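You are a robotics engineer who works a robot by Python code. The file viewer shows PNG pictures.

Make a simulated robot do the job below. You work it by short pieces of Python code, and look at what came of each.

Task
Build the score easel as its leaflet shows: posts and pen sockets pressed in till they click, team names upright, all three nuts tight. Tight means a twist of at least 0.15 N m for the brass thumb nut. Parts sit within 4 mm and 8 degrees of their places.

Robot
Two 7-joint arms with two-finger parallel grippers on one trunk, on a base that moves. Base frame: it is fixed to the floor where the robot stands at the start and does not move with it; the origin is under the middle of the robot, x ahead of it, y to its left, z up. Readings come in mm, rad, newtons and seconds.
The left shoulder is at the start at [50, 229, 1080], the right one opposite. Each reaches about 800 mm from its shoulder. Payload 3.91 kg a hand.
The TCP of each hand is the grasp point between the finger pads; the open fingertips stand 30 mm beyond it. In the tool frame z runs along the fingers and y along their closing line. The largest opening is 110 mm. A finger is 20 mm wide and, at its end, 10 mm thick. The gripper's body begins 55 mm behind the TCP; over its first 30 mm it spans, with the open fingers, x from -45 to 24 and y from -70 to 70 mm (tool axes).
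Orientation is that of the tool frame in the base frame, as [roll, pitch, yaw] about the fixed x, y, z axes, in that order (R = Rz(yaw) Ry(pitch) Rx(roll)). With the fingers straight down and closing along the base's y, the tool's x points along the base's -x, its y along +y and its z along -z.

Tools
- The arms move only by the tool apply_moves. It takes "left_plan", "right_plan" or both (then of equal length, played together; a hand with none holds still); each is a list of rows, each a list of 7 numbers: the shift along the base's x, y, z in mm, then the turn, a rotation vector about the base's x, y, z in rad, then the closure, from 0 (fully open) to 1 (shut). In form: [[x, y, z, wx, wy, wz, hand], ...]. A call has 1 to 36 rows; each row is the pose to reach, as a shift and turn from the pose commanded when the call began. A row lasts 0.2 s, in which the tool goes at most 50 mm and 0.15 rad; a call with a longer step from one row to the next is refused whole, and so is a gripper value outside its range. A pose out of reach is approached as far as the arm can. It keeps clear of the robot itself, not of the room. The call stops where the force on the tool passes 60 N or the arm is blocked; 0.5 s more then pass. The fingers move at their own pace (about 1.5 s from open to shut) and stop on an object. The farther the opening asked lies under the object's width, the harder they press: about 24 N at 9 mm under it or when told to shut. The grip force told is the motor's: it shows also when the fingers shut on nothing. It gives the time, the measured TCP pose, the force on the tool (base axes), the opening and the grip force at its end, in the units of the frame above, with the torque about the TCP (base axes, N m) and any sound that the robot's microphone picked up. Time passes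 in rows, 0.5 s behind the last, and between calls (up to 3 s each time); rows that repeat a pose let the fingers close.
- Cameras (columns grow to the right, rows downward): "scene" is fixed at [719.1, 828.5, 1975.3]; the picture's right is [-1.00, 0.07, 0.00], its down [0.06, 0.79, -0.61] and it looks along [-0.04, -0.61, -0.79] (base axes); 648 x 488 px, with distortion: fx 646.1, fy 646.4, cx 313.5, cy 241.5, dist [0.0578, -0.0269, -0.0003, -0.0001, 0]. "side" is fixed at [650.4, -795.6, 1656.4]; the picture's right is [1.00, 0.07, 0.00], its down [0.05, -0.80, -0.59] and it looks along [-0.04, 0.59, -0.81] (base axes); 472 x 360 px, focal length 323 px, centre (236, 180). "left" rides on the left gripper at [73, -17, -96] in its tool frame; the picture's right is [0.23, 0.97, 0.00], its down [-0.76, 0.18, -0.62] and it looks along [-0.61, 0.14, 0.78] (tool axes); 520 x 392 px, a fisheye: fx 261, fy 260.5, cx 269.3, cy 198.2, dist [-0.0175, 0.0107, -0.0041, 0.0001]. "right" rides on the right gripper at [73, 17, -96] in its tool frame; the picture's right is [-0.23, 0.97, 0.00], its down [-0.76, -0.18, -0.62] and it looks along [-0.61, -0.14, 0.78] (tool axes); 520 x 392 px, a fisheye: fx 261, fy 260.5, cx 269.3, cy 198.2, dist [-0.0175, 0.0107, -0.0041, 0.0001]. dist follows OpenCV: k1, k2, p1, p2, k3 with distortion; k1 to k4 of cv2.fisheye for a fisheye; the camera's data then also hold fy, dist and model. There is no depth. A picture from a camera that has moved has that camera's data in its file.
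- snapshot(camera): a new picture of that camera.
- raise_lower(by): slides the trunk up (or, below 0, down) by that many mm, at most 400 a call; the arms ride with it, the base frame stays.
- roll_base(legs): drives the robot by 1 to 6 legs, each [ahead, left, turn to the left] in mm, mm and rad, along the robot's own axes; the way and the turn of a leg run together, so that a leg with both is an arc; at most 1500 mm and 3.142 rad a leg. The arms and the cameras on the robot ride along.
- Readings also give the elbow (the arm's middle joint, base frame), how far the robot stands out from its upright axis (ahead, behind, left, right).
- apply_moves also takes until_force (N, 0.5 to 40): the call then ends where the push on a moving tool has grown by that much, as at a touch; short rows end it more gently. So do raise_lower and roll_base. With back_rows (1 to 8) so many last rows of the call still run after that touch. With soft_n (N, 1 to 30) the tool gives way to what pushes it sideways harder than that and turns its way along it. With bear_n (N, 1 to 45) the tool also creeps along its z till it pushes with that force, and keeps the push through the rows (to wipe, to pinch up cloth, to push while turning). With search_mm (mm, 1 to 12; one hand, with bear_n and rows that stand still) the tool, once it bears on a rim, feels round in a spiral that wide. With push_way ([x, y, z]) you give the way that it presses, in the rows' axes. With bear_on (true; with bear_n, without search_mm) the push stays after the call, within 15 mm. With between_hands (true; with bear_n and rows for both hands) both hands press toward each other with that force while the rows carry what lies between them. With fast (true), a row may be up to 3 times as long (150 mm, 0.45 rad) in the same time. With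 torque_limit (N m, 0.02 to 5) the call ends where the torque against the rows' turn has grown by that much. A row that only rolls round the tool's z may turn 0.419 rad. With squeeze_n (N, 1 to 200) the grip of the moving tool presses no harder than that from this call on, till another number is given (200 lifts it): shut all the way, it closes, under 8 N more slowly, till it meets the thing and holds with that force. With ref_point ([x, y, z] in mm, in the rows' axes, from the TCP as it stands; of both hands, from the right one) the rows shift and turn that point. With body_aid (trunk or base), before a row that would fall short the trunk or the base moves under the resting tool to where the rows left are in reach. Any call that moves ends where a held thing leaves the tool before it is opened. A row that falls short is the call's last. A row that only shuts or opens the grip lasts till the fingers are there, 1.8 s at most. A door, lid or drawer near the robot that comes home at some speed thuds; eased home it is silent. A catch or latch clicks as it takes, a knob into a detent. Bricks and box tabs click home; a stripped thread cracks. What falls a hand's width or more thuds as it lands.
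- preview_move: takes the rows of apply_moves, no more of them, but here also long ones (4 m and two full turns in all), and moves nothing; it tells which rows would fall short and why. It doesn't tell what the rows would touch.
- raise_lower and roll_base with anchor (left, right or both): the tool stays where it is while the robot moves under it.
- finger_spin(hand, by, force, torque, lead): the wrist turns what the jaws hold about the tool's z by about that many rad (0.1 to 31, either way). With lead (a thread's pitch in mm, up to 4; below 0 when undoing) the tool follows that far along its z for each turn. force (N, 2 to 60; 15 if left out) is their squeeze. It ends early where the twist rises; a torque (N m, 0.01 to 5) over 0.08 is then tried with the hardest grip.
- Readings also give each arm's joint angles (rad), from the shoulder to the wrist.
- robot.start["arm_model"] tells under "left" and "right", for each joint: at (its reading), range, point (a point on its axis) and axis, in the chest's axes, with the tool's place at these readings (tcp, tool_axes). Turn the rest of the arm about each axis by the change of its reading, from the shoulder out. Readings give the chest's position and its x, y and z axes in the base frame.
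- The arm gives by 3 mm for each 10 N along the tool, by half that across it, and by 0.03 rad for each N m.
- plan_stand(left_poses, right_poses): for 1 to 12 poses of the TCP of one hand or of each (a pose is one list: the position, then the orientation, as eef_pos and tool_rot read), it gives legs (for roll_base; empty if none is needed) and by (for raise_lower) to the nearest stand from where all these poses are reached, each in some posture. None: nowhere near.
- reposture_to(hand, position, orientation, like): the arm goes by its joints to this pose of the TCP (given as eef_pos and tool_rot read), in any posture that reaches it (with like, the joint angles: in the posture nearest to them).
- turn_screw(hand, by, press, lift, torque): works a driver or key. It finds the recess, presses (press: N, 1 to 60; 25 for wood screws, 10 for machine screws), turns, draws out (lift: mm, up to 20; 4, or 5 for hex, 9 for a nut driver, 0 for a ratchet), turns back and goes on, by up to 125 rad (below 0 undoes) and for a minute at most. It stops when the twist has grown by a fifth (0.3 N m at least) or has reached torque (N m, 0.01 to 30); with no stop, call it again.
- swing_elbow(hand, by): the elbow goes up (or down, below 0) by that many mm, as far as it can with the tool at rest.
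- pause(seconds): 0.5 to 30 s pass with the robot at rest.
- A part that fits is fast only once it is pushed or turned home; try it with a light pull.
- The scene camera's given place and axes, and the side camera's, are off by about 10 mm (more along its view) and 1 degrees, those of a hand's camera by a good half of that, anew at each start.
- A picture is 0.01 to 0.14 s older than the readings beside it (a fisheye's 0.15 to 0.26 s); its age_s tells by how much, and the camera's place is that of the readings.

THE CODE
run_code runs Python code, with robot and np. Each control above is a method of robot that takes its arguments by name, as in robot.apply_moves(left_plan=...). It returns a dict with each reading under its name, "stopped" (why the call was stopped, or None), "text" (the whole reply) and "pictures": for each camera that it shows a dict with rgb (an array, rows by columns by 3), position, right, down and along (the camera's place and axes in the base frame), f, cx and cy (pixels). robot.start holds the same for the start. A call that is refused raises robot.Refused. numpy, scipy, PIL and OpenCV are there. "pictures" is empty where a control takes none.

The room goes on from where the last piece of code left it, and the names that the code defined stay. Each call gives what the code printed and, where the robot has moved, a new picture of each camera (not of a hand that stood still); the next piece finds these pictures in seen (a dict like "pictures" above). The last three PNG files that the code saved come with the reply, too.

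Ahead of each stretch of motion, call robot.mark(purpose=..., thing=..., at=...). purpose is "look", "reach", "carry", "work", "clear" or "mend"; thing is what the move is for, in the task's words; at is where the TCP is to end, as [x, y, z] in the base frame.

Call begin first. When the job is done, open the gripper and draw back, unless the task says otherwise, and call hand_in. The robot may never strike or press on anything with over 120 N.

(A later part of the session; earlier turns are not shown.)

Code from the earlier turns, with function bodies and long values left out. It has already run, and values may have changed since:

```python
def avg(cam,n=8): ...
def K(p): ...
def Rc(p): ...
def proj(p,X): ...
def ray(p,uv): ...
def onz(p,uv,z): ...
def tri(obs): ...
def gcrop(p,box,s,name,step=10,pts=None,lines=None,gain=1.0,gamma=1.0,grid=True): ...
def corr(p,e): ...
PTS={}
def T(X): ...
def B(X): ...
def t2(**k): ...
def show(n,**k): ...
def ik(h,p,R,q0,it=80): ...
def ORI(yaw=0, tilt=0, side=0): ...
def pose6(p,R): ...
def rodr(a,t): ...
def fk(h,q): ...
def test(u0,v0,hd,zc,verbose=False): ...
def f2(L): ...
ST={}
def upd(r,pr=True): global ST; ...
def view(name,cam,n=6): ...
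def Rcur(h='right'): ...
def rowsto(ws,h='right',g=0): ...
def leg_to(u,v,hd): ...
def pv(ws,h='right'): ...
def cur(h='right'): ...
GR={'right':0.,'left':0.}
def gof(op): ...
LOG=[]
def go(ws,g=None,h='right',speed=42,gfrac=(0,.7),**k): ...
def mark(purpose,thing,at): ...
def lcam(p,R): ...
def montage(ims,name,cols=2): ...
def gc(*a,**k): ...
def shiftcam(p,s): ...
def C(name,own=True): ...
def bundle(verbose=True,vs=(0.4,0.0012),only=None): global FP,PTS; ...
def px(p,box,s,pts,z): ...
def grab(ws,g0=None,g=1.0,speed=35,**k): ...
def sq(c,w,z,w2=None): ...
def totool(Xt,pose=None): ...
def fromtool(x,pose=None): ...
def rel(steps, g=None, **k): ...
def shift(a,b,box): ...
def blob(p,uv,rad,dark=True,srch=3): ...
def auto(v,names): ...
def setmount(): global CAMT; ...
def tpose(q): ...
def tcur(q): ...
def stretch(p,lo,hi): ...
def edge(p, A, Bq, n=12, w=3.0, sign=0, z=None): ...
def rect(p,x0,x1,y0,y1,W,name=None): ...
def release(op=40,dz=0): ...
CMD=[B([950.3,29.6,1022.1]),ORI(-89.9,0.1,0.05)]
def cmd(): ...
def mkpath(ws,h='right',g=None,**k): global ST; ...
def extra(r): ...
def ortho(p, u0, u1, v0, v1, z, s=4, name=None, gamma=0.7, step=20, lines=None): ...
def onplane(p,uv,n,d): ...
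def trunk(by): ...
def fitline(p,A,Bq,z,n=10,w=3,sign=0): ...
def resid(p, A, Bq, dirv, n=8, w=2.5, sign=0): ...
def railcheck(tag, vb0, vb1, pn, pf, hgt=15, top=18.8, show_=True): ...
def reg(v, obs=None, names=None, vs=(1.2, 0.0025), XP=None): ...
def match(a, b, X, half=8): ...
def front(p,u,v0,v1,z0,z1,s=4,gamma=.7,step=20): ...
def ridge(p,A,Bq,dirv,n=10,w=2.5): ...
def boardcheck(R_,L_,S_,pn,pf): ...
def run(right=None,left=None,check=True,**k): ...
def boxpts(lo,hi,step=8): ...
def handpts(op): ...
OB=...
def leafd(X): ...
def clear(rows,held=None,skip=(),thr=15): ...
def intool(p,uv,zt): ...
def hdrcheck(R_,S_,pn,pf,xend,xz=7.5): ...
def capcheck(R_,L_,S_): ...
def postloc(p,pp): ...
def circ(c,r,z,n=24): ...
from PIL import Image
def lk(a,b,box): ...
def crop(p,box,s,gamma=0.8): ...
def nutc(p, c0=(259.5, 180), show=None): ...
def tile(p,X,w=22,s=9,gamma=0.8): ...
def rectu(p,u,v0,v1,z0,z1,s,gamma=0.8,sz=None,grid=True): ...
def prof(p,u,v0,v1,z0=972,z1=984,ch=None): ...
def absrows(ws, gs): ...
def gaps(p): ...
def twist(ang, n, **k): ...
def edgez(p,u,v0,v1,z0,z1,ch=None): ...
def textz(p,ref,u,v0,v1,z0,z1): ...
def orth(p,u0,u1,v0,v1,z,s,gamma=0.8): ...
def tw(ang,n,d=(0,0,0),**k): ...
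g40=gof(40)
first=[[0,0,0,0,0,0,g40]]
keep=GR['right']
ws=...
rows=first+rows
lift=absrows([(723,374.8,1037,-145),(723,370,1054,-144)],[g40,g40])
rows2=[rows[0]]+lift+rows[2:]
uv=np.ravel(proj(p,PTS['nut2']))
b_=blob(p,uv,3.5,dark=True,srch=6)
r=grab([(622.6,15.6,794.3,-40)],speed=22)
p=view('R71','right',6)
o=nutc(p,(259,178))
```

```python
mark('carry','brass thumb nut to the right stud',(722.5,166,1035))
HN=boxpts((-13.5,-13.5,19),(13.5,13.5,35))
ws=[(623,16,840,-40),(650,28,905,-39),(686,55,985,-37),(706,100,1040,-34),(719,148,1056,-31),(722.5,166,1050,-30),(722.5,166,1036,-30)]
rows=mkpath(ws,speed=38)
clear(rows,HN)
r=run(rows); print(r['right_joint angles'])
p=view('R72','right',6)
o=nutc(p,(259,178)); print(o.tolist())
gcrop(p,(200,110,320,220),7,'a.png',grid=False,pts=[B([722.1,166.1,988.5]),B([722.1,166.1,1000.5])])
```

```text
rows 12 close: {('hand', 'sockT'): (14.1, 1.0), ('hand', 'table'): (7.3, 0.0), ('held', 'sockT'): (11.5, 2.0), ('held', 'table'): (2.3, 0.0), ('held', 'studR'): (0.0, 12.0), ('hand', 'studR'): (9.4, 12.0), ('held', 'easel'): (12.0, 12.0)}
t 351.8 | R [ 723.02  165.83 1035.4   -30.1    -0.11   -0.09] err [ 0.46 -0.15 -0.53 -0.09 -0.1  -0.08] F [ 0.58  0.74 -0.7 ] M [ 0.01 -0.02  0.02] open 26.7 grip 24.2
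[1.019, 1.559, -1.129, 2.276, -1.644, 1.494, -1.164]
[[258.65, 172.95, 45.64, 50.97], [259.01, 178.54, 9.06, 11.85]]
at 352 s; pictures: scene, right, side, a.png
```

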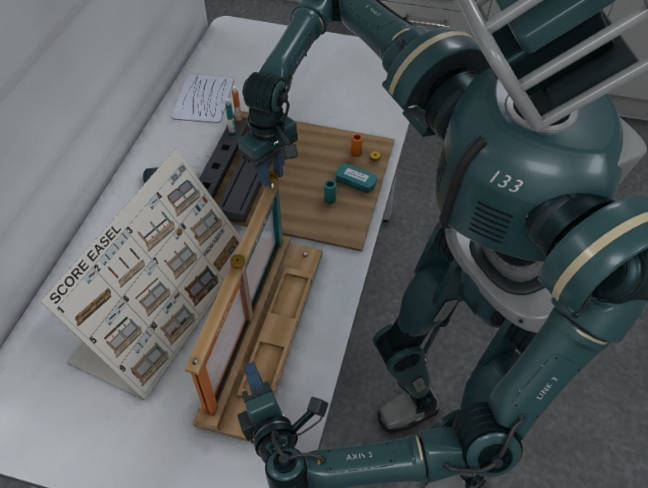

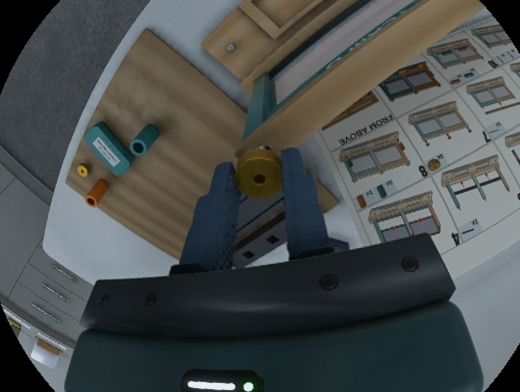

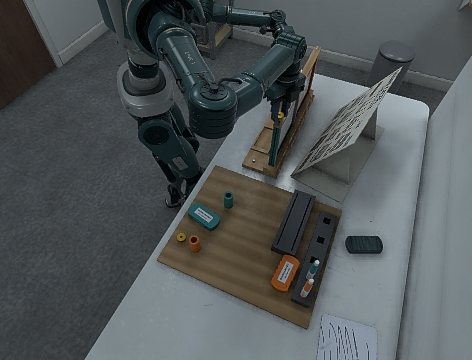

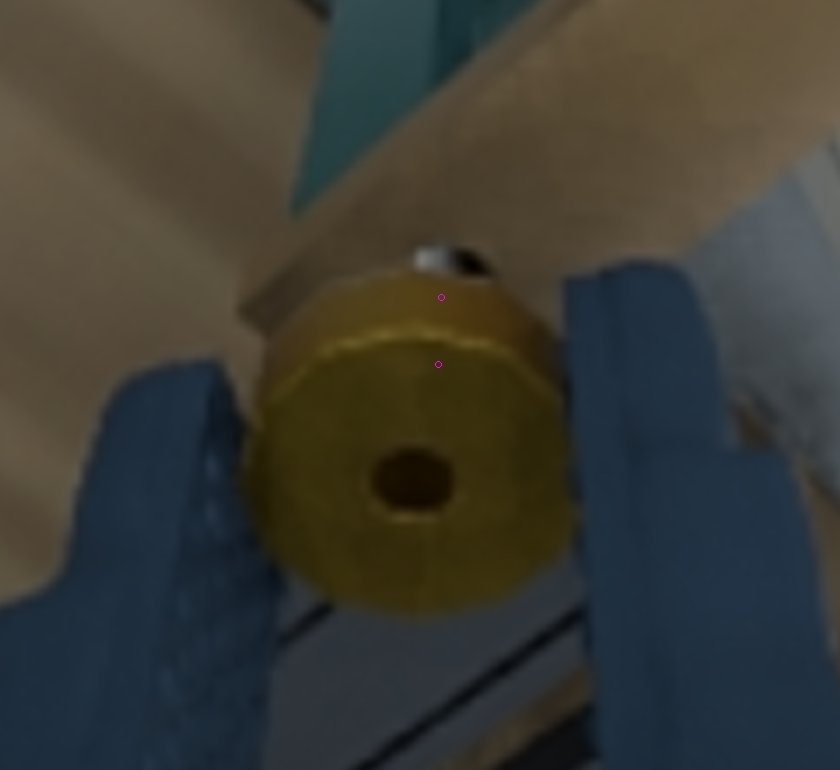

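```python
mark('work','brass thumb nut on the right stud',(722.6,166,1025))
r=run([[0,0,0,0,0,0,1.0]]*3,bear_n=6,search_mm=2.5)
p=view('R73','right',6)
o=nutc(p,(259,178)); print(o.tolist())
gcrop(p,(200,110,320,220),7,'a.png',grid=False)
```

```text
t 358.3 | R [ 722.09  166.35 1024.6   -29.64    0.06   -0.61] err [0. 0. 0. 0. 0. 0.] F [-2.51 -1.87  0.  ] M [0.04 0.01 0.03] open 26.4 grip 24.2
   >> the right tool went since the first touch: [0.7, 0.3, -0.3] | stopped in row 3 (right hand): it sank and bears again, or is held from two sides; the commanded pose is now the measured one
[[258.59, 173.21, 45.07, 51.27], [258.99, 178.64, 9.28, 11.78]]
at 358 s; pictures: scene, right, side, a.png
```

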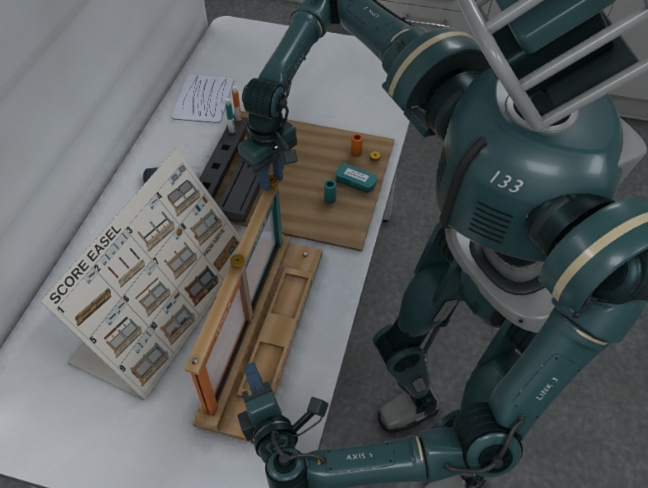

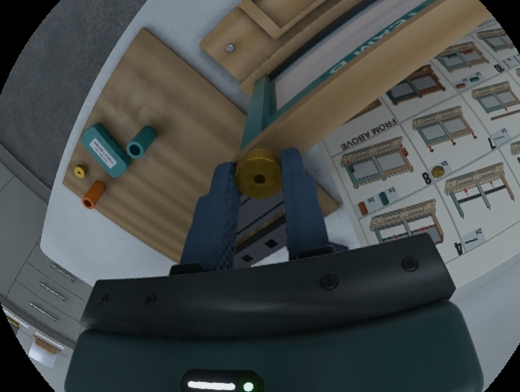

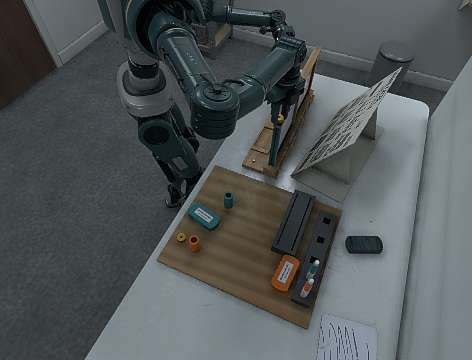

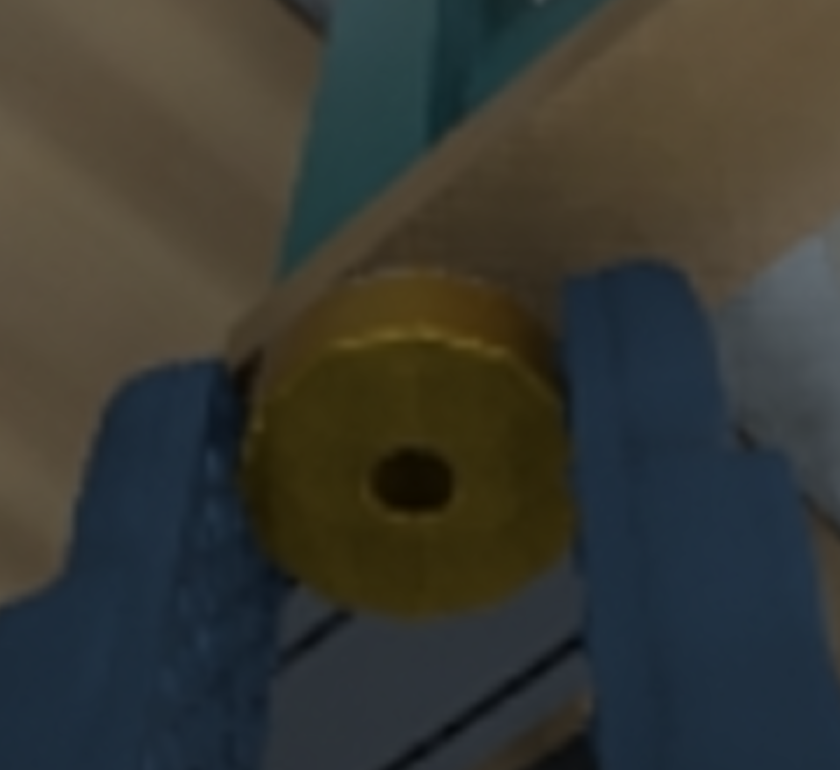

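```python
def spin(**k):
    r=robot.finger_spin(hand='right',**k); upd(r); LOG.append(r); extra(r); print(cur(), r['right_joint angles'])
    CMD[0]=np.array(r['right_eef_pos']); CMD[1]=Rcur(); GR['right']=gof(r['right_opening']) if r['right_gripper_force']<5 else 1.0
    return r
r=spin(by=31,torque=0.2,lead=0.8)
p=view('R74','right',6)
o=nutc(p,(259,178)); print(o.tolist())
gcrop(p,(200,110,320,220),7,'a.png',grid=False)
pl19=view('L74','left',10); gaps(pl19)
```

```text
t 425.7 stopped None | R [ 722.87  166.84 1021.4 ] F [0.  0.  0.3] open 41.9 grip 0.0
   >> fingers rolled: 22.515 | strokes: 8
[ 722.87  166.84 1021.4   119.57    0.46    0.89] [0.386, 1.524, -0.529, 2.26, -1.679, 1.492, 2.499]
[[259.29, 177.37, 39.34, 47.94], [259.28, 178.11, 11.83, 13.52]]
postL [24, 24, 26, 31, 42, 57, 69, 74, 75, 76, 76]
A1 [10, 11, 22, 53, 100, 111, 87, 79, 77, 77, 77]
A15 [13, 15, 26, 58, 95, 103, 89, 80, 77, 76, 76]
A2 [15, 17, 28, 51, 78, 89, 85, 80, 78, 78, 78]
postM [87, 85, 85, 87, 90, 90, 85, 80, 77, 75, 75]
B [37, 37, 45, 62, 80, 90, 89, 84, 80, 78, 77]
at 426 s; pictures: scene, right, side, a.png
```

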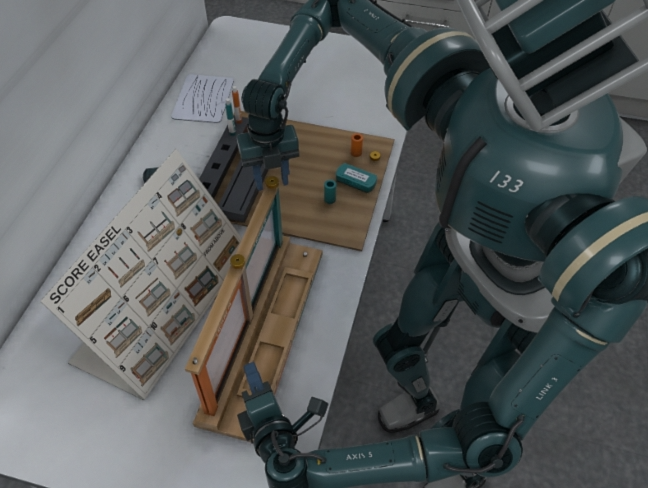

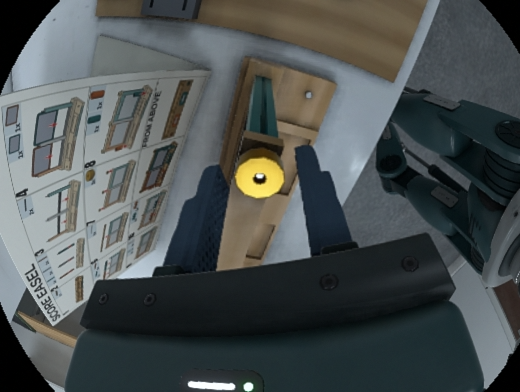

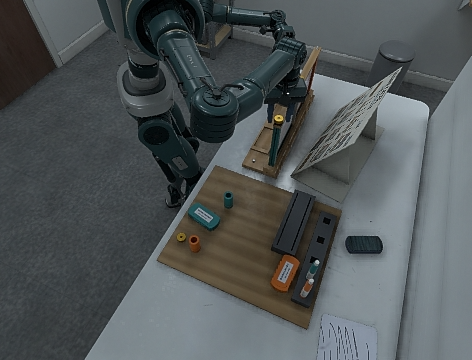

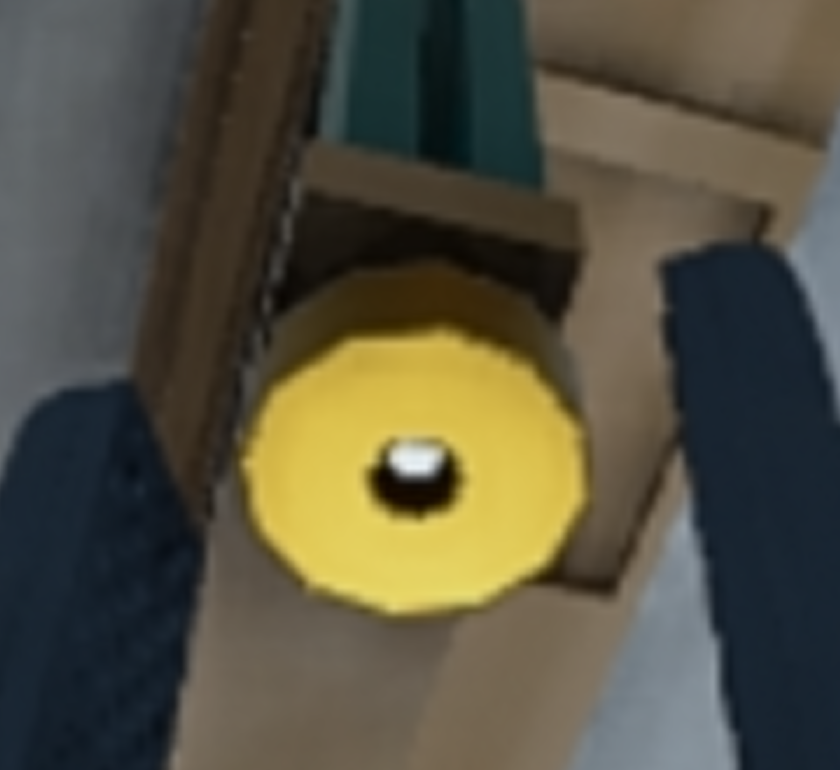

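```python
def regrip_back(ang,d=(0,0,0)):
    n=int(np.ceil(ang/0.40))+1; w=np.ones(n); w[0]=.6; w[-1]=.45; f=np.cumsum(w)/w.sum(); d=B(d)
    if (np.diff(np.r_[0,f])*ang).max()>0.415: return None
    rows=[list(map(float,np.r_[d*x,0,0,ang*x,GR['right']])) for x in f]
    return run(rows+[rows[-1],rows[-1][:6]+[1.0]])
def finish(first=3.3,goal=0.19):
    r=tw(first,int(first/0.1),torque_limit=0.1); print('   j7',r['right_joint angles'][6])
    for i in range(14):
        if r.get('heard') or r['right_torque'][2]>goal: break
        r=tw(0.05,2,torque_limit=0.2)
    return r
r=regrip_back(np.radians(225),(-0.4,-0.3,0.5)); print(r['right_joint angles'])
r=finish()
pl20=view('L75','left',10); gaps(pl20)
```

```text
t 429.1 | R [ 722.63  166.33 1021.7   -15.38    0.46    0.61] err [ 0.16 -0.21 -0.2   0.06  0.   -0.29] F [-0.5  -2.73  0.4 ] M [-0.05  0.03 -0.05] open 26.7 grip 23.7
[0.391, 1.541, -0.545, 2.279, -1.702, 1.464, -1.414]
t 435.3 | R [ 723.47  166.63 1021.4  -167.84    0.46    0.72] err [0. 0. 0. 0. 0. 0.] F [-0.75  0.9   0.1 ] M [ 0.02  0.04 -0.06] open 26.1 grip 23.9
   >> stopped in row 27 (right hand): the torque grew by the amount asked; the commanded pose is now the measured one
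   j7 1.243
t 436.0 | R [ 723.38  166.6  1021.3  -170.53    0.46    0.61] err [-0.09 -0.03 -0.1   0.17  0.   -0.11] F [ 0.02 -0.95 -0.6 ] M [0.01 0.01 0.13] open 26.1 grip 24.0
t 436.7 | R [ 723.47  166.63 1021.3  -173.05    0.63    0.61] err [ 0.    0.   -0.1   0.52  0.17 -0.11] F [ 0.2  -0.25 -0.6 ] M [ 0.01 -0.01  0.15] open 26.1 grip 24.5
t 437.3 | R [ 723.51  166.54 1021.3  -175.86    0.52    0.44] err [ 0.03 -0.09 -0.1   0.57  0.06 -0.29] F [-0.86 -0.84  0.1 ] M [-0.04  0.01  0.19] open 26.1 grip 23.6
t 437.9 | R [ 722.6   166.11 1020.9  -178.96    0.63    0.49] err [-0.87 -0.53 -0.5   0.34  0.17 -0.23] F [-0.1  -0.89  0.2 ] M [-0.01 -0.    0.22] open 26.1 grip 24.1
postL [26, 27, 30, 36, 47, 61, 71, 75, 76, 77, 78]
A1 [11, 11, 24, 57, 105, 114, 89, 81, 79, 78, 78]
A15 [14, 16, 28, 61, 98, 105, 90, 81, 78, 77, 78]
A2 [16, 19, 31, 56, 82, 91, 87, 82, 80, 80, 79]
postM [89, 87, 88, 92, 96, 95, 89, 82, 79, 77, 76]
B [40, 41, 49, 65, 84, 92, 90, 85, 82, 80, 79]
at 438 s; pictures: scene, right, side
```

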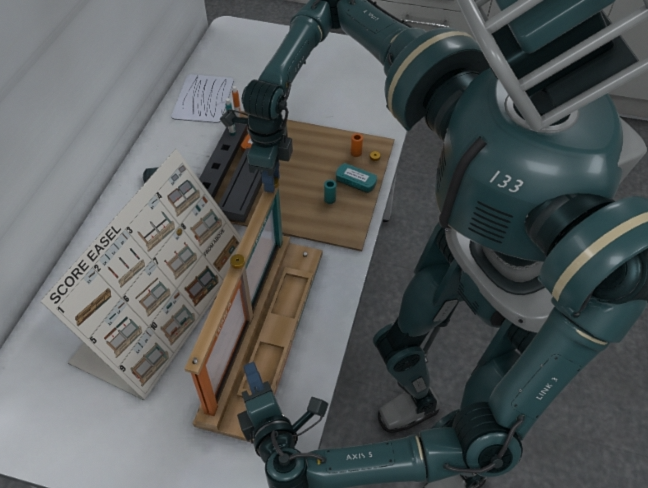

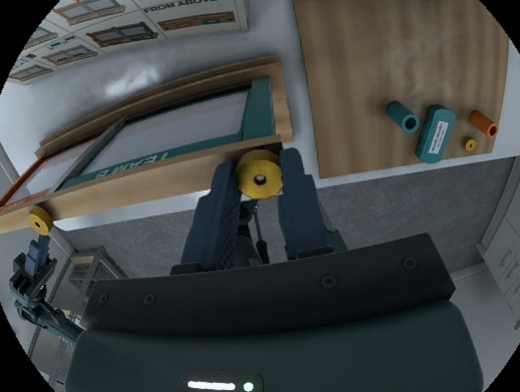

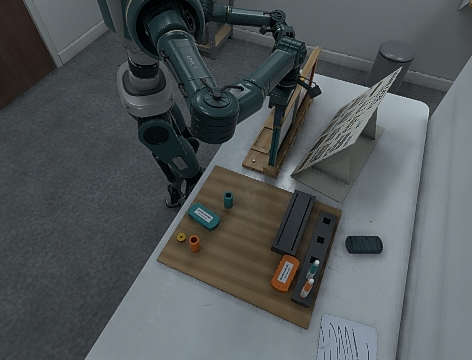

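```python
r=tw(0.05,2,torque_limit=0.2)
OB['nutR']=((708,152,989),(736,180,1005))
keep=GR['right']; GR['right']=g40
c=cmd(); yw=c[3]-360*(c[3]>0)
ws=[(c[0],c[1],1040,yw),(720,150,1056,yw),(705,60,1045,-180),(670,-50,985,-180),(610,-150,905,-180),(572,-190,855,-180),(568.4,-194.6,833,-180)]
rows=mkpath(ws,g=g40,speed=40)
GR['right']=keep
rows=[[0,0,0,0,0,0,g40]]+rows
clear(rows)
print(np.round([T(CMD[0]+np.array(x[:3])) for x in rows],0).tolist())
print(robot.preview_move(right_plan=rows)['text'])
```

```text
t 439.0 | R [ 722.73  166.05 1021.    178.47    0.74    0.55] err [-0.74 -0.59 -0.4   0.63  0.29 -0.17] F [-0.1   0.28 -2.7 ] M [ 0.03 -0.03  0.13] open 26.0 grip 23.9
rows 16 close: {('hand', 'easel'): (1.9, 1.0), ('hand', 'studR'): (5.6, 0.5), ('hand', 'nutR'): (0.0, 0.0)}
[[723.0, 167.0, 1021.0], [723.0, 166.0, 1042.0], [718.0, 139.0, 1056.0], [712.0, 102.0, 1052.0], [706.0, 65.0, 1046.0], [698.0, 30.0, 1035.0], [688.0, -1.0, 1018.0], [678.0, -31.0, 998.0], [665.0, -61.0, 978.0], [651.0, -89.0, 958.0], [634.0, -116.0, 937.0], [617.0, -141.0, 914.0], [598.0, -164.0, 891.0], [577.0, -184.0, 867.0], [570.0, -193.0, 844.0], [568.0, -195.0, 833.0]]
every row is in reach
at 439 s; pictures: scene, side
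```

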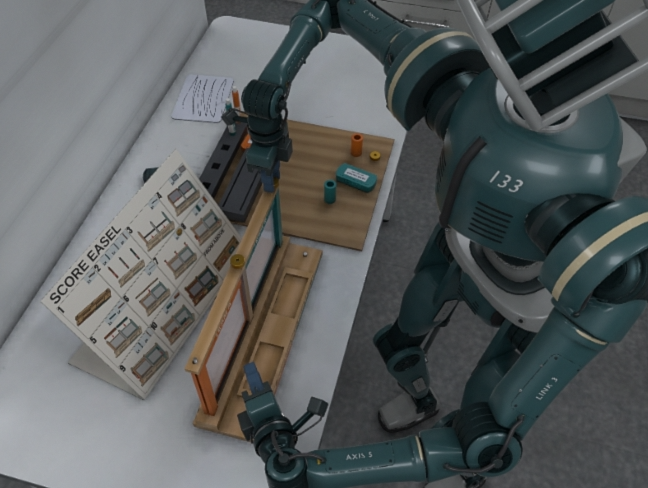

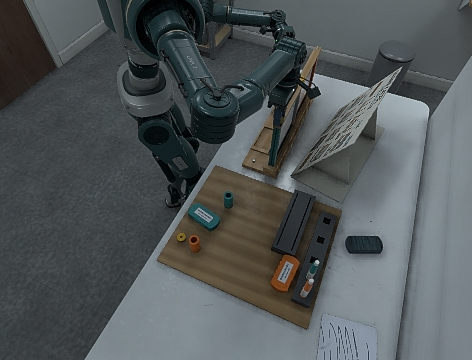

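```python
pa=view('R76','right',6)
r=tw(0.04,2,torque_limit=0.2)
pb=view('R77','right',6)
print(r['right_joint angles'])
Image.fromarray(np.hstack([crop(p,(220,140,300,220),8,1.0) for p in (pa,pb)])).save('c.png')
```

```text
t 439.7 | R [ 722.69  166.14 1021.    176.35    0.8     0.61] err [-0.78 -0.49 -0.4   0.8   0.34 -0.11] F [-0.06 -0.13 -1.  ] M [0.04 0.03 0.26] open 26.0 grip 24.0
[0.368, 1.51, -0.504, 2.258, -1.689, 1.513, 1.513]
at 440 s; pictures: scene, side, c.png
```

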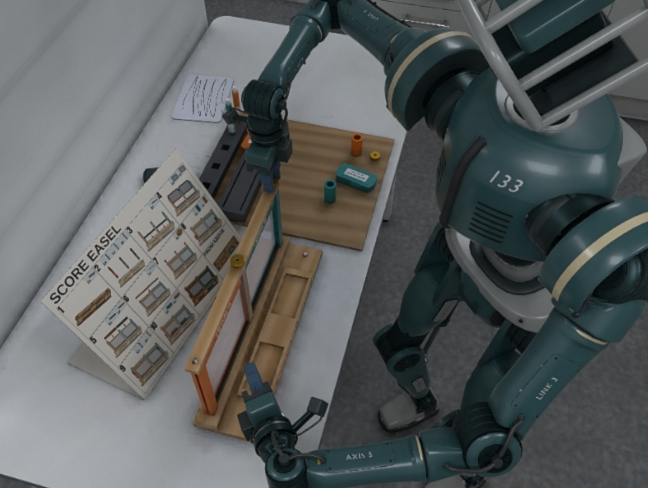

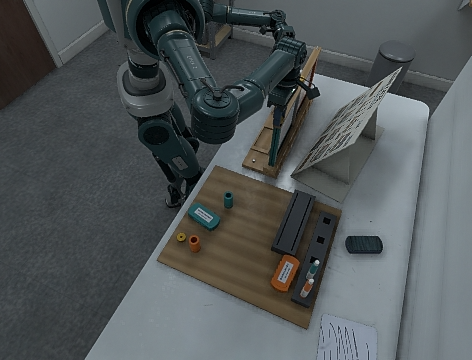

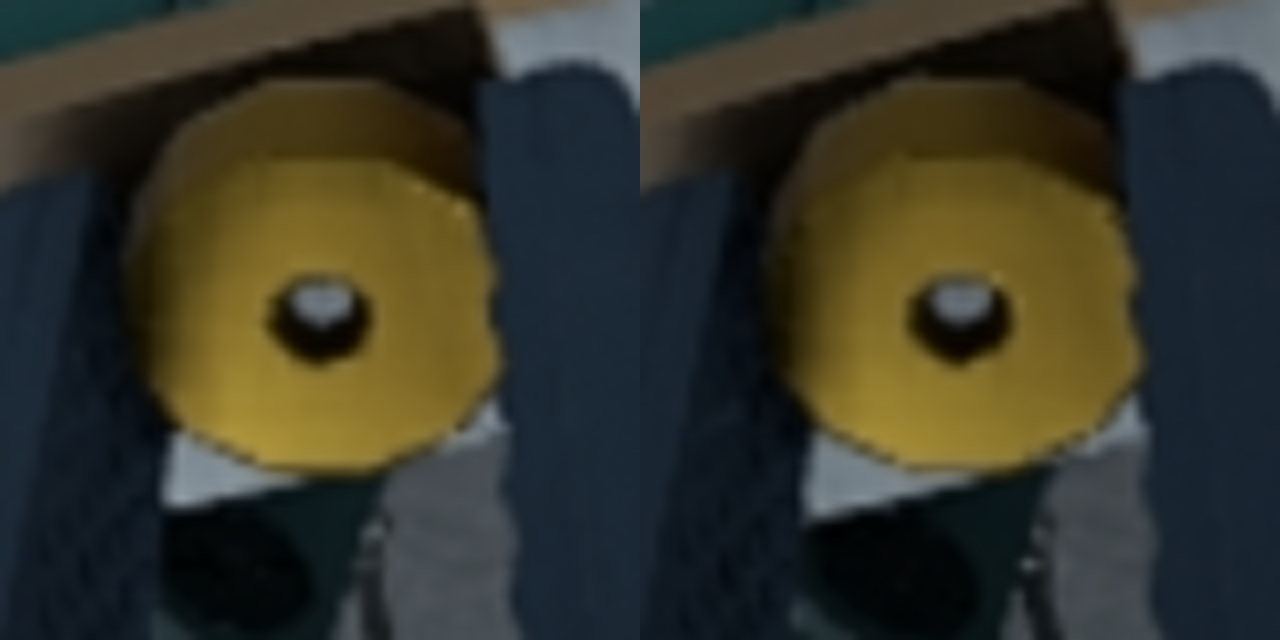

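```python
mark('clear','right nut',(723,166,1050))
r=run([[0,0,0,0,0,0,g40]])
mark('reach','brass thumb nut (third)',(568.4,-194.6,794))
c=cmd(); yw=c[3]-360*(c[3]>0)
lift=absrows([(c[0],c[1],1037,yw)],[g40])
ws=[(c[0],c[1]-1,1044,yw),(720,150,1058,yw),(705,60,1045,-182),(670,-50,985,-181),(610,-150,905,-180),(572,-190,855,-180),(568.4,-194.6,833,-180)]
rows=lift+mkpath(ws,g=g40,speed=40)
rows[1]=absrows([(c[0],c[1]-6,1054,yw)],[g40])[0]
clear(rows)
r=run(rows); print(r['right_joint angles'])
p=view('R78','right',6)
uv=np.ravel(proj(p,PTS['nut1'])); print(uv)
b_=blob(p,uv,3.5,dark=True,srch=6); print(b_, T(onz(p,b_,772.5)))
Image.fromarray(crop(p,(0,0,520,392),2)).save('a.png')
```

```text
t 440.9 | R [ 722.92  166.11 1021.2   175.72    0.74    0.61] err [-0.56 -0.52 -0.2   0.17  0.29 -0.11] F [0.49 0.71 0.5 ] M [-0.02  0.02 -0.03] open 39.8 grip 0.0
rows 16 close: {('hand', 'easel'): (1.9, 0.0), ('hand', 'nutR'): (4.7, 0.5)}
t 444.6 | R [ 566.96 -194.9   833.   -179.87   -0.11   -0.32] err [-1.27 -0.27  0.    0.11 -0.1  -0.28] F [ 0.56  0.52 -0.4 ] M [0.   0.02 0.  ] open 39.8 grip 0.0
[0.963, 2.077, -2.485, 1.908, -2.011, 0.115, 0.777]
[260.12 144.16]
(261.23728354978357, 142.43235930735932) [[ 569.52 -195.7   772.5 ]]
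at 445 s; pictures: scene, right, side, a.png
```

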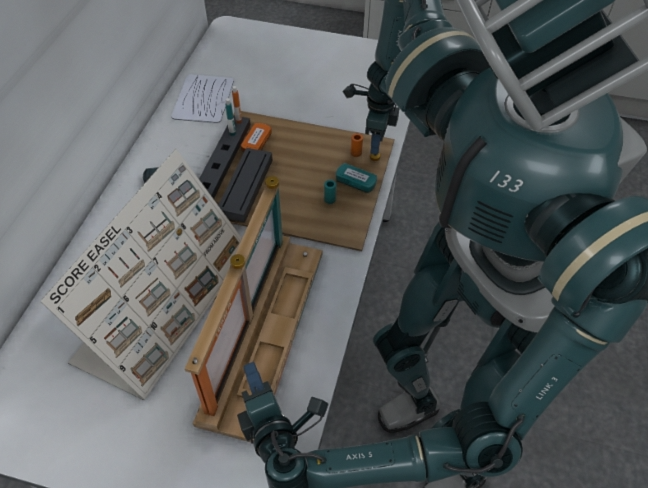

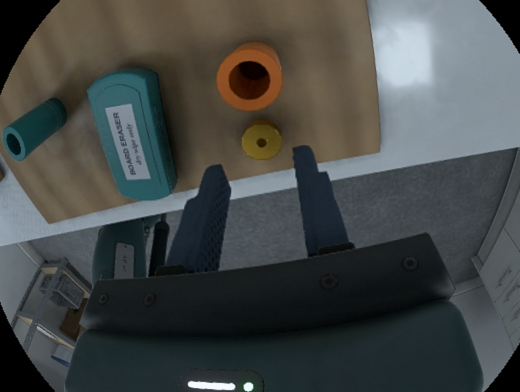

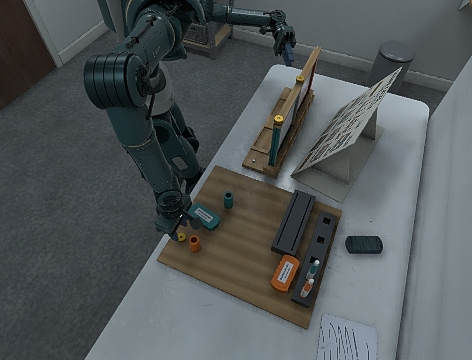

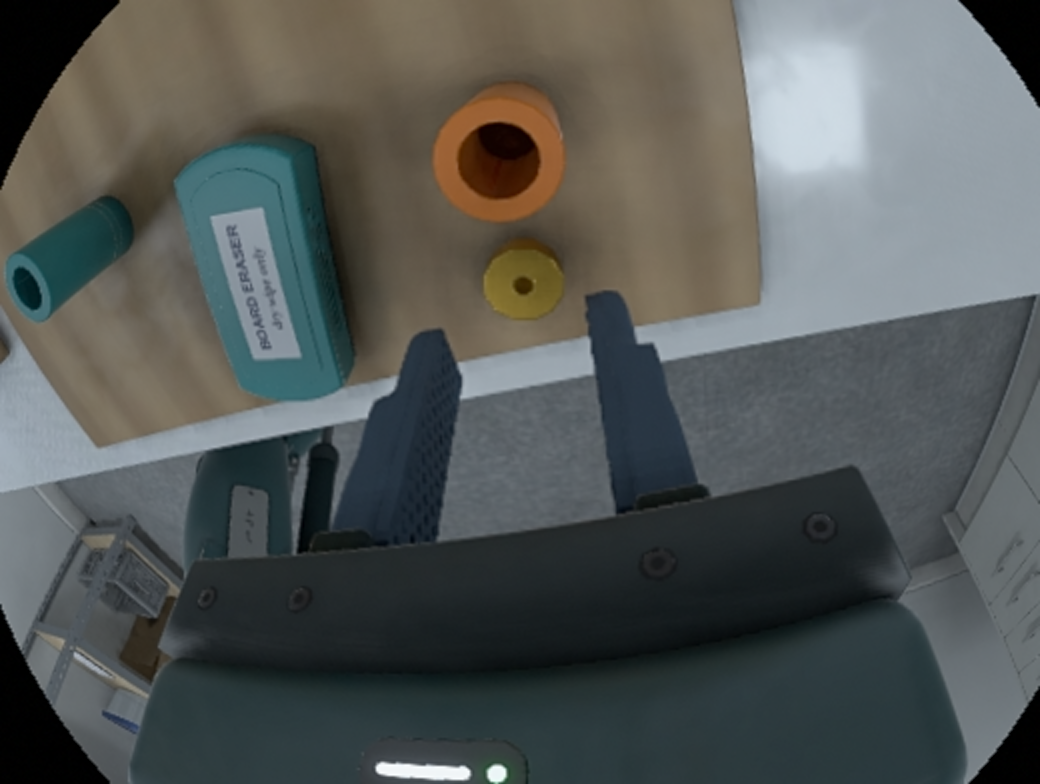

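```python
r=grab([(568.7,-195.2,793.5,-180)],speed=22); print(r['right_joint angles'])
p=view('R79','right',6)
o=nutc(p,(259,178)); print(o.tolist(),np.ravel(intool(p,o[-1,:2],20.5)), T(onz(p,o[-1,:2],773)))
Image.fromarray(crop(p,(0,0,520,392),2)).save('a.png')
```

```text
t 447.0 | R [ 567.86 -194.15  793.    179.9    -0.     -0.03] err [-0.84  1.05 -0.5  -0.1   0.   -0.03] F [ 0.03 -0.09  0.4 ] M [-0.04 -0.01  0.03] open 27.2 grip 24.3
[1.634, 2.527, -2.559, 1.806, -1.965, 0.679, 0.229]
[[261.17, 175.86, 40.56, 44.26], [245.29, 143.85, 15.35, 62.33]] [22.22 -1.61 20.5 ] [[ 591.05 -192.46  773.  ]]
at 447 s; pictures: scene, right, side, a.png
```

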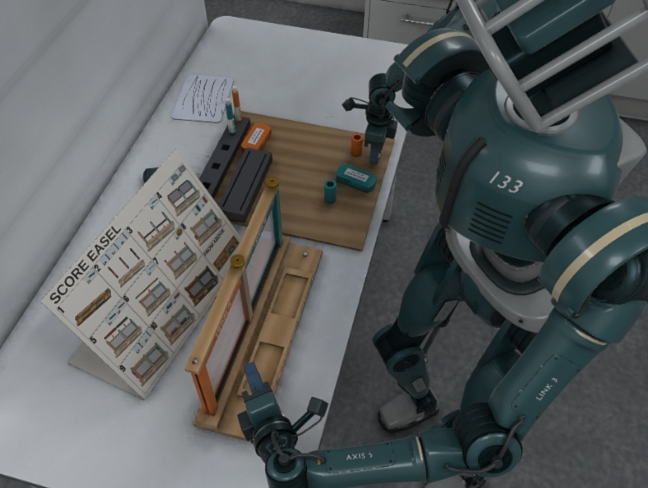

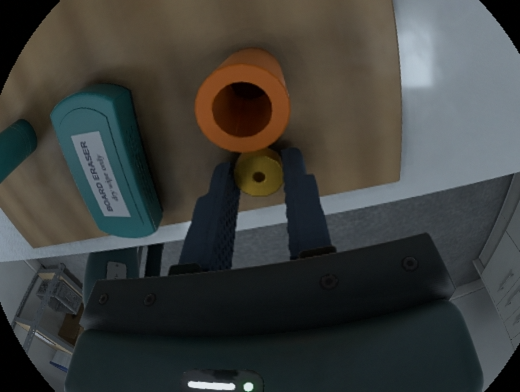

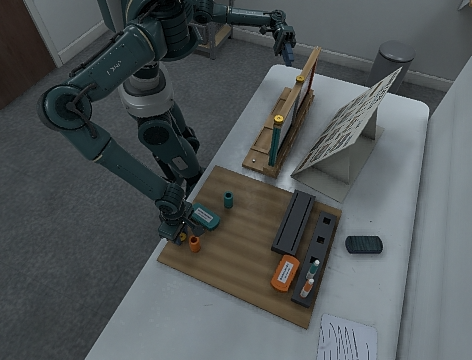

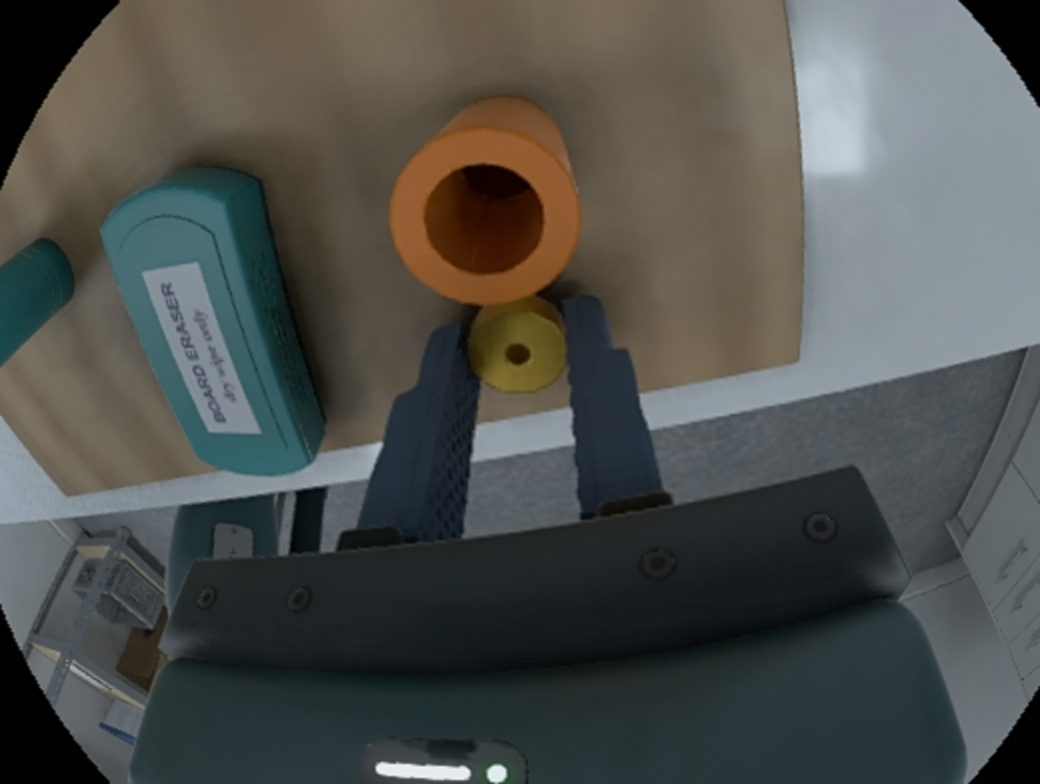

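```python
mark('carry','brass thumb nut to the left stud',(723.7,582.8,1037))
ws=[(568,-195,845,-180),(600,-150,908,-175),(665,-50,985,-160),(705,60,1050,-138),(720,160,1068,-118),(722,370,1070,-75),(723.4,550,1066,-38),(723.7,582.6,1054,-31),(723.7,582.8,1037,-30)]
rows=mkpath(ws,speed=42)
clear(rows,HN)
print(np.round([T(CMD[0]+np.array(x[:3])) for x in rows],0).tolist())
r=run(rows); print(r['right_joint angles'])
p=view('R80','right',6); pl21=view('L80','left',6)
gcrop(p,(200,110,320,220),7,'a.png',grid=False,pts=[B([723.4,582.8,988.5]),B([723.4,582.8,1000.5])])
Image.fromarray(rectu(pl21,723,540,620,975,1040,10,sz=10)).save('b.png')
```

```text
rows 27 close: {('hand', 'table'): (6.5, 0.0), ('held', 'table'): (1.5, 0.0), ('held', 'studL'): (1.0, 27.0), ('hand', 'studL'): (10.1, 27.0), ('held', 'easel'): (13.0, 27.0)}
[[568.0, -195.0, 816.0], [569.0, -194.0, 852.0], [583.0, -174.0, 884.0], [601.0, -149.0, 909.0], [620.0, -122.0, 934.0], [639.0, -94.0, 955.0], [658.0, -64.0, 976.0], [673.0, -33.0, 997.0], [686.0, -2.0, 1019.0], [698.0, 32.0, 1039.0], [707.0, 67.0, 1052.0], [714.0, 103.0, 1061.0], [719.0, 140.0, 1067.0], [720.0, 176.0, 1068.0], [721.0, 211.0, 1069.0], [721.0, 247.0, 1069.0], [721.0, 282.0, 1070.0], [722.0, 317.0, 1070.0], [722.0, 352.0, 1070.0], [722.0, 388.0, 1070.0], [722.0, 423.0, 1070.0], [723.0, 459.0, 1069.0], [723.0, 494.0, 1068.0], [723.0, 529.0, 1067.0], [724.0, 564.0, 1064.0], [724.0, 583.0, 1049.0], [724.0, 583.0, 1037.0]]
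t 452.8 | R [ 721.78  583.01 1036.4   -30.04   -0.06    0.03] err [-1.69  0.18 -0.53 -0.04 -0.05  0.03] F [ 0.1  -0.28 -0.6 ] M [ 0.   -0.01  0.01] open 26.9 grip 24.0
[1.431, 0.087, -1.358, 0.86, -1.808, 1.63, -1.134]
at 453 s; pictures: scene, right, side, a.png, b.png
```

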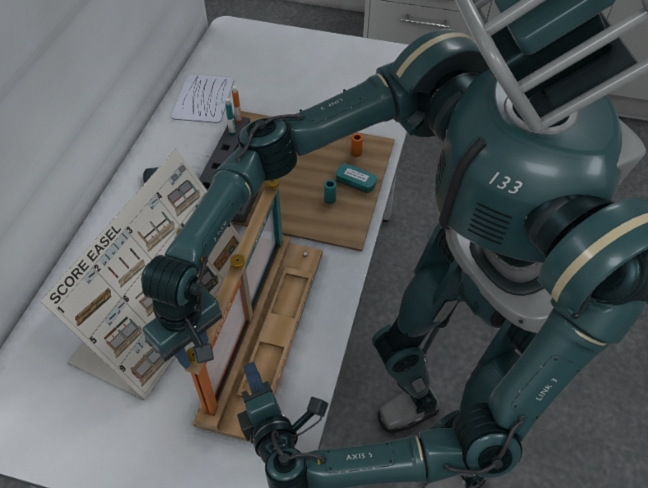

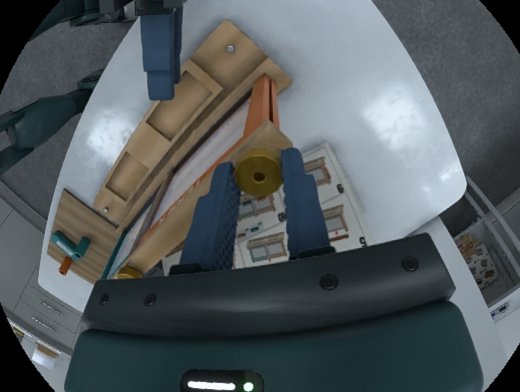

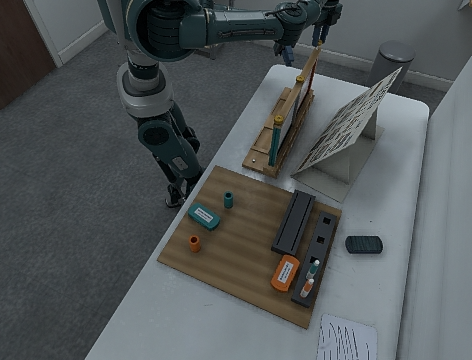

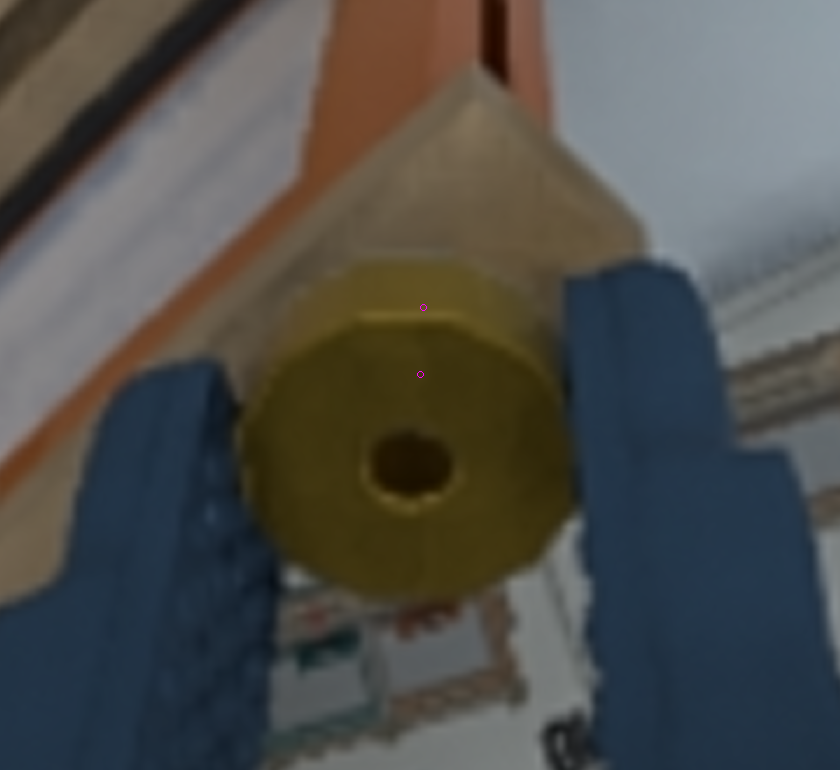

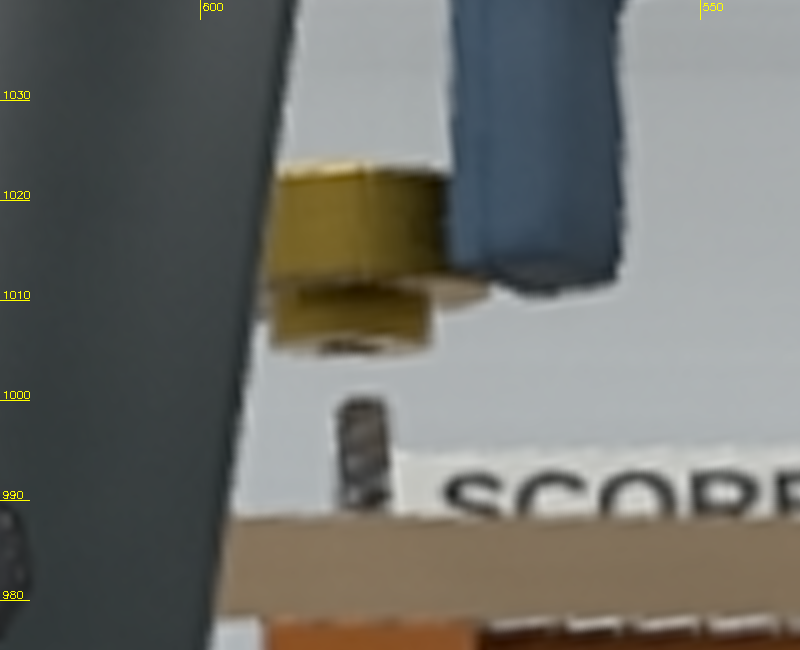

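```python
mark('work','brass thumb nut on the left stud',(724,582.2,1025))
r=rel([(0.8,-0.5,-1.5),(1.2,-0.7,-2.5)])
r=run([[0,0,0,0,0,0,1.0]]*3,bear_n=6,search_mm=2.5)
pl22=view('L81','left',6)
Image.fromarray(rectu(pl22,723,540,620,975,1040,10,sz=10)).save('b.png')
```

```text
t 453.5 | R [ 723.07  583.26 1035.1   -30.04   -0.      0.03] err [-1.6   1.14  0.67 -0.04  0.01  0.03] F [ 0.47  0.17 -0.7 ] M [-0.01  0.01 -0.04] open 26.9 grip 24.0
t 461.0 | R [ 725.53  580.   1025.    -29.59   -0.11    0.78] err [0. 0. 0. 0. 0. 0.] F [1.53 0.77 0.1 ] M [ 0.07 -0.1  -0.02] open 25.9 grip 23.9
   >> the right tool went since the first touch: [0.8, -1.9, -0.6] | stopped in row 3 (right hand): it sank and bears again, or is held from two sides; the commanded pose is now the measured one
at 461 s; pictures: scene, right, side, b.png
```

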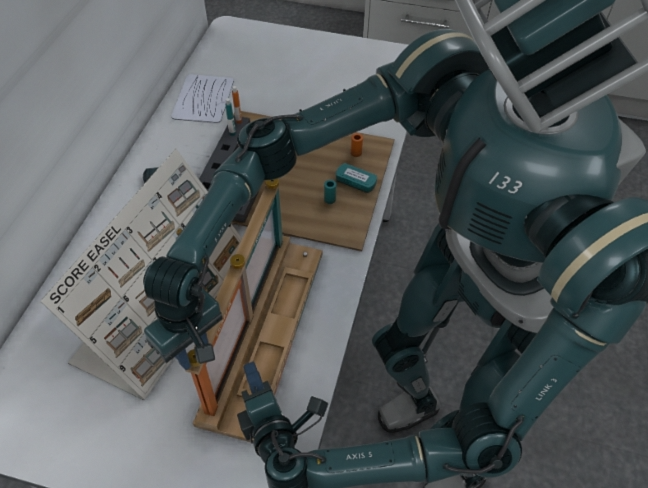

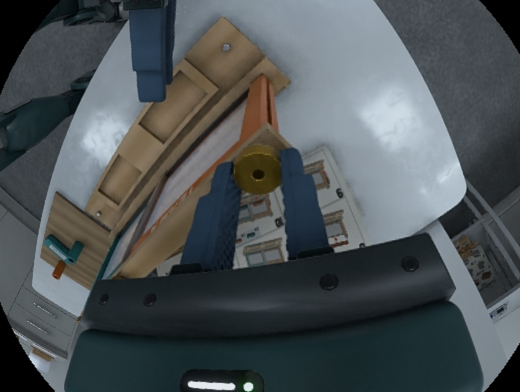

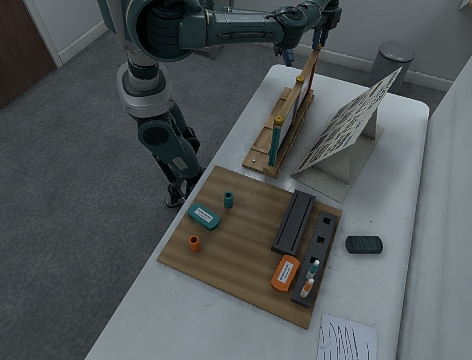

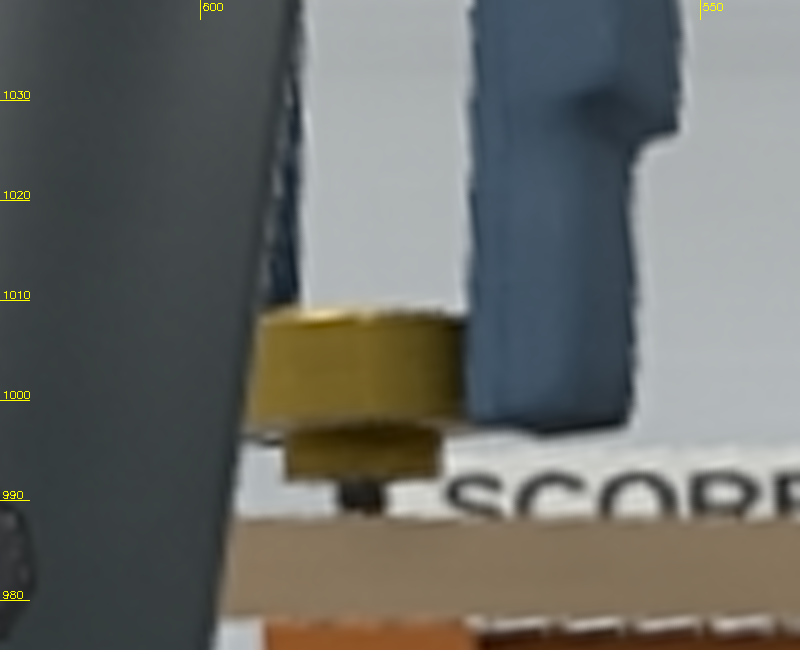

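```python
p=view('R81','right',6)
b_=blob(p,(258,174),5,dark=True,srch=4); print(b_)
for zt in (18.5,19.5,20.5): 
    q=np.ravel(intool(p,b_,zt)); print(zt,q,T(np.array(ST['right_eef_pos'])+Rcur()@q))
gcrop(p,(210,130,310,220),8,'a.png',grid=False)
```

```text
(257.95869723435226, 173.84315866084424)
18.5 [ 3.97  0.25 18.5 ] [ 722.29  582.42 1006.51]
19.5 [ 3.34  0.05 19.5 ] [ 722.75  581.95 1005.51]
20.5 [ 2.71 -0.15 20.5 ] [ 723.2   581.47 1004.51]
at 461 s; pictures: a.png
```

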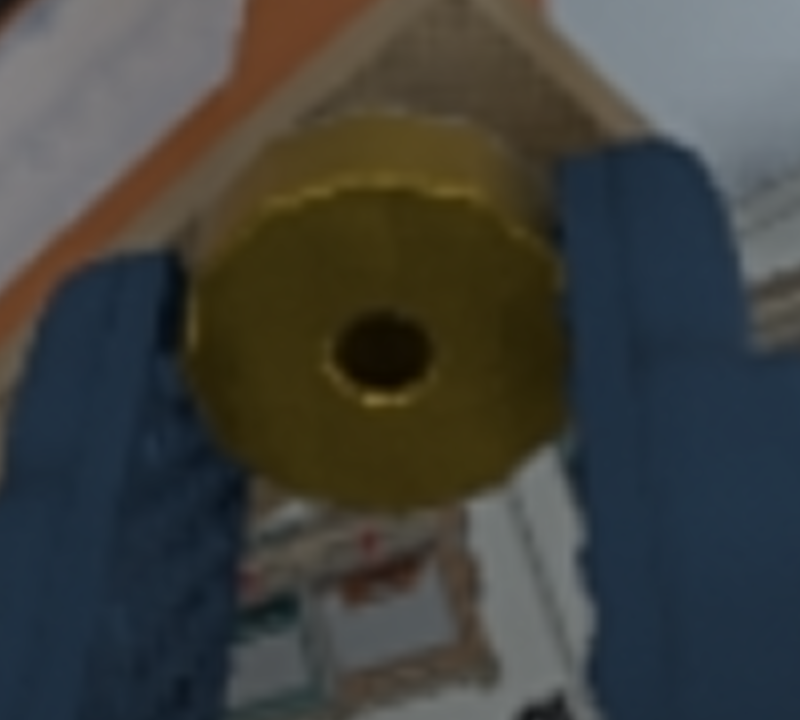

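```python
g34=gof(34)
r=rel([(0,0,0),(-2.5,2.3,0.3,-0.4,0,0)],g=[g34,g34])
r=spin(by=31,torque=0.2,lead=0.85)
p=view('R82','right',6)
o=nutc(p,(259,178)); print(o.tolist())
gcrop(p,(200,110,320,220),7,'a.png',grid=False)
pl23=view('L82','left',8); gaps(pl23)
Image.fromarray(rectu(pl23,723,540,620,975,1040,10,sz=10)).save('b.png')
```

```text
t 462.0 | R [ 721.52  583.44 1026.2   -29.93   -0.29    0.55] err [-1.51  1.14  0.9   0.06 -0.17 -0.23] F [ 0.4  -0.81 -0.4 ] M [ 0.02  0.02 -0.01] open 34.2 grip 0.0
t 530.9 stopped None | R [ 723.65  583.15 1020.3 ] F [ 0.48 -0.15  0.3 ] open 41.3 grip 0.1
   >> fingers rolled: 22.689 | strokes: 8
[ 723.65  583.15 1020.3   110.28    0.52   -0.32] [1.449, 0.106, -1.464, 0.878, -1.724, 1.552, 2.716]
[[259.72, 177.79, 39.77, 48.16], [259.36, 178.55, 11.02, 12.94]]
postL [23, 24, 25, 29, 36, 45, 52, 55, 56, 56, 55]
A1 [11, 12, 24, 53, 97, 104, 77, 67, 65, 65, 65]
A15 [14, 16, 27, 56, 90, 96, 82, 73, 70, 70, 70]
A2 [16, 18, 28, 50, 76, 86, 84, 79, 77, 77, 77]
postM [90, 89, 90, 93, 97, 95, 89, 82, 78, 76, 75]
B [40, 40, 48, 65, 83, 92, 90, 85, 81, 79, 78]
at 531 s; pictures: scene, right, side, a.png, b.png
```

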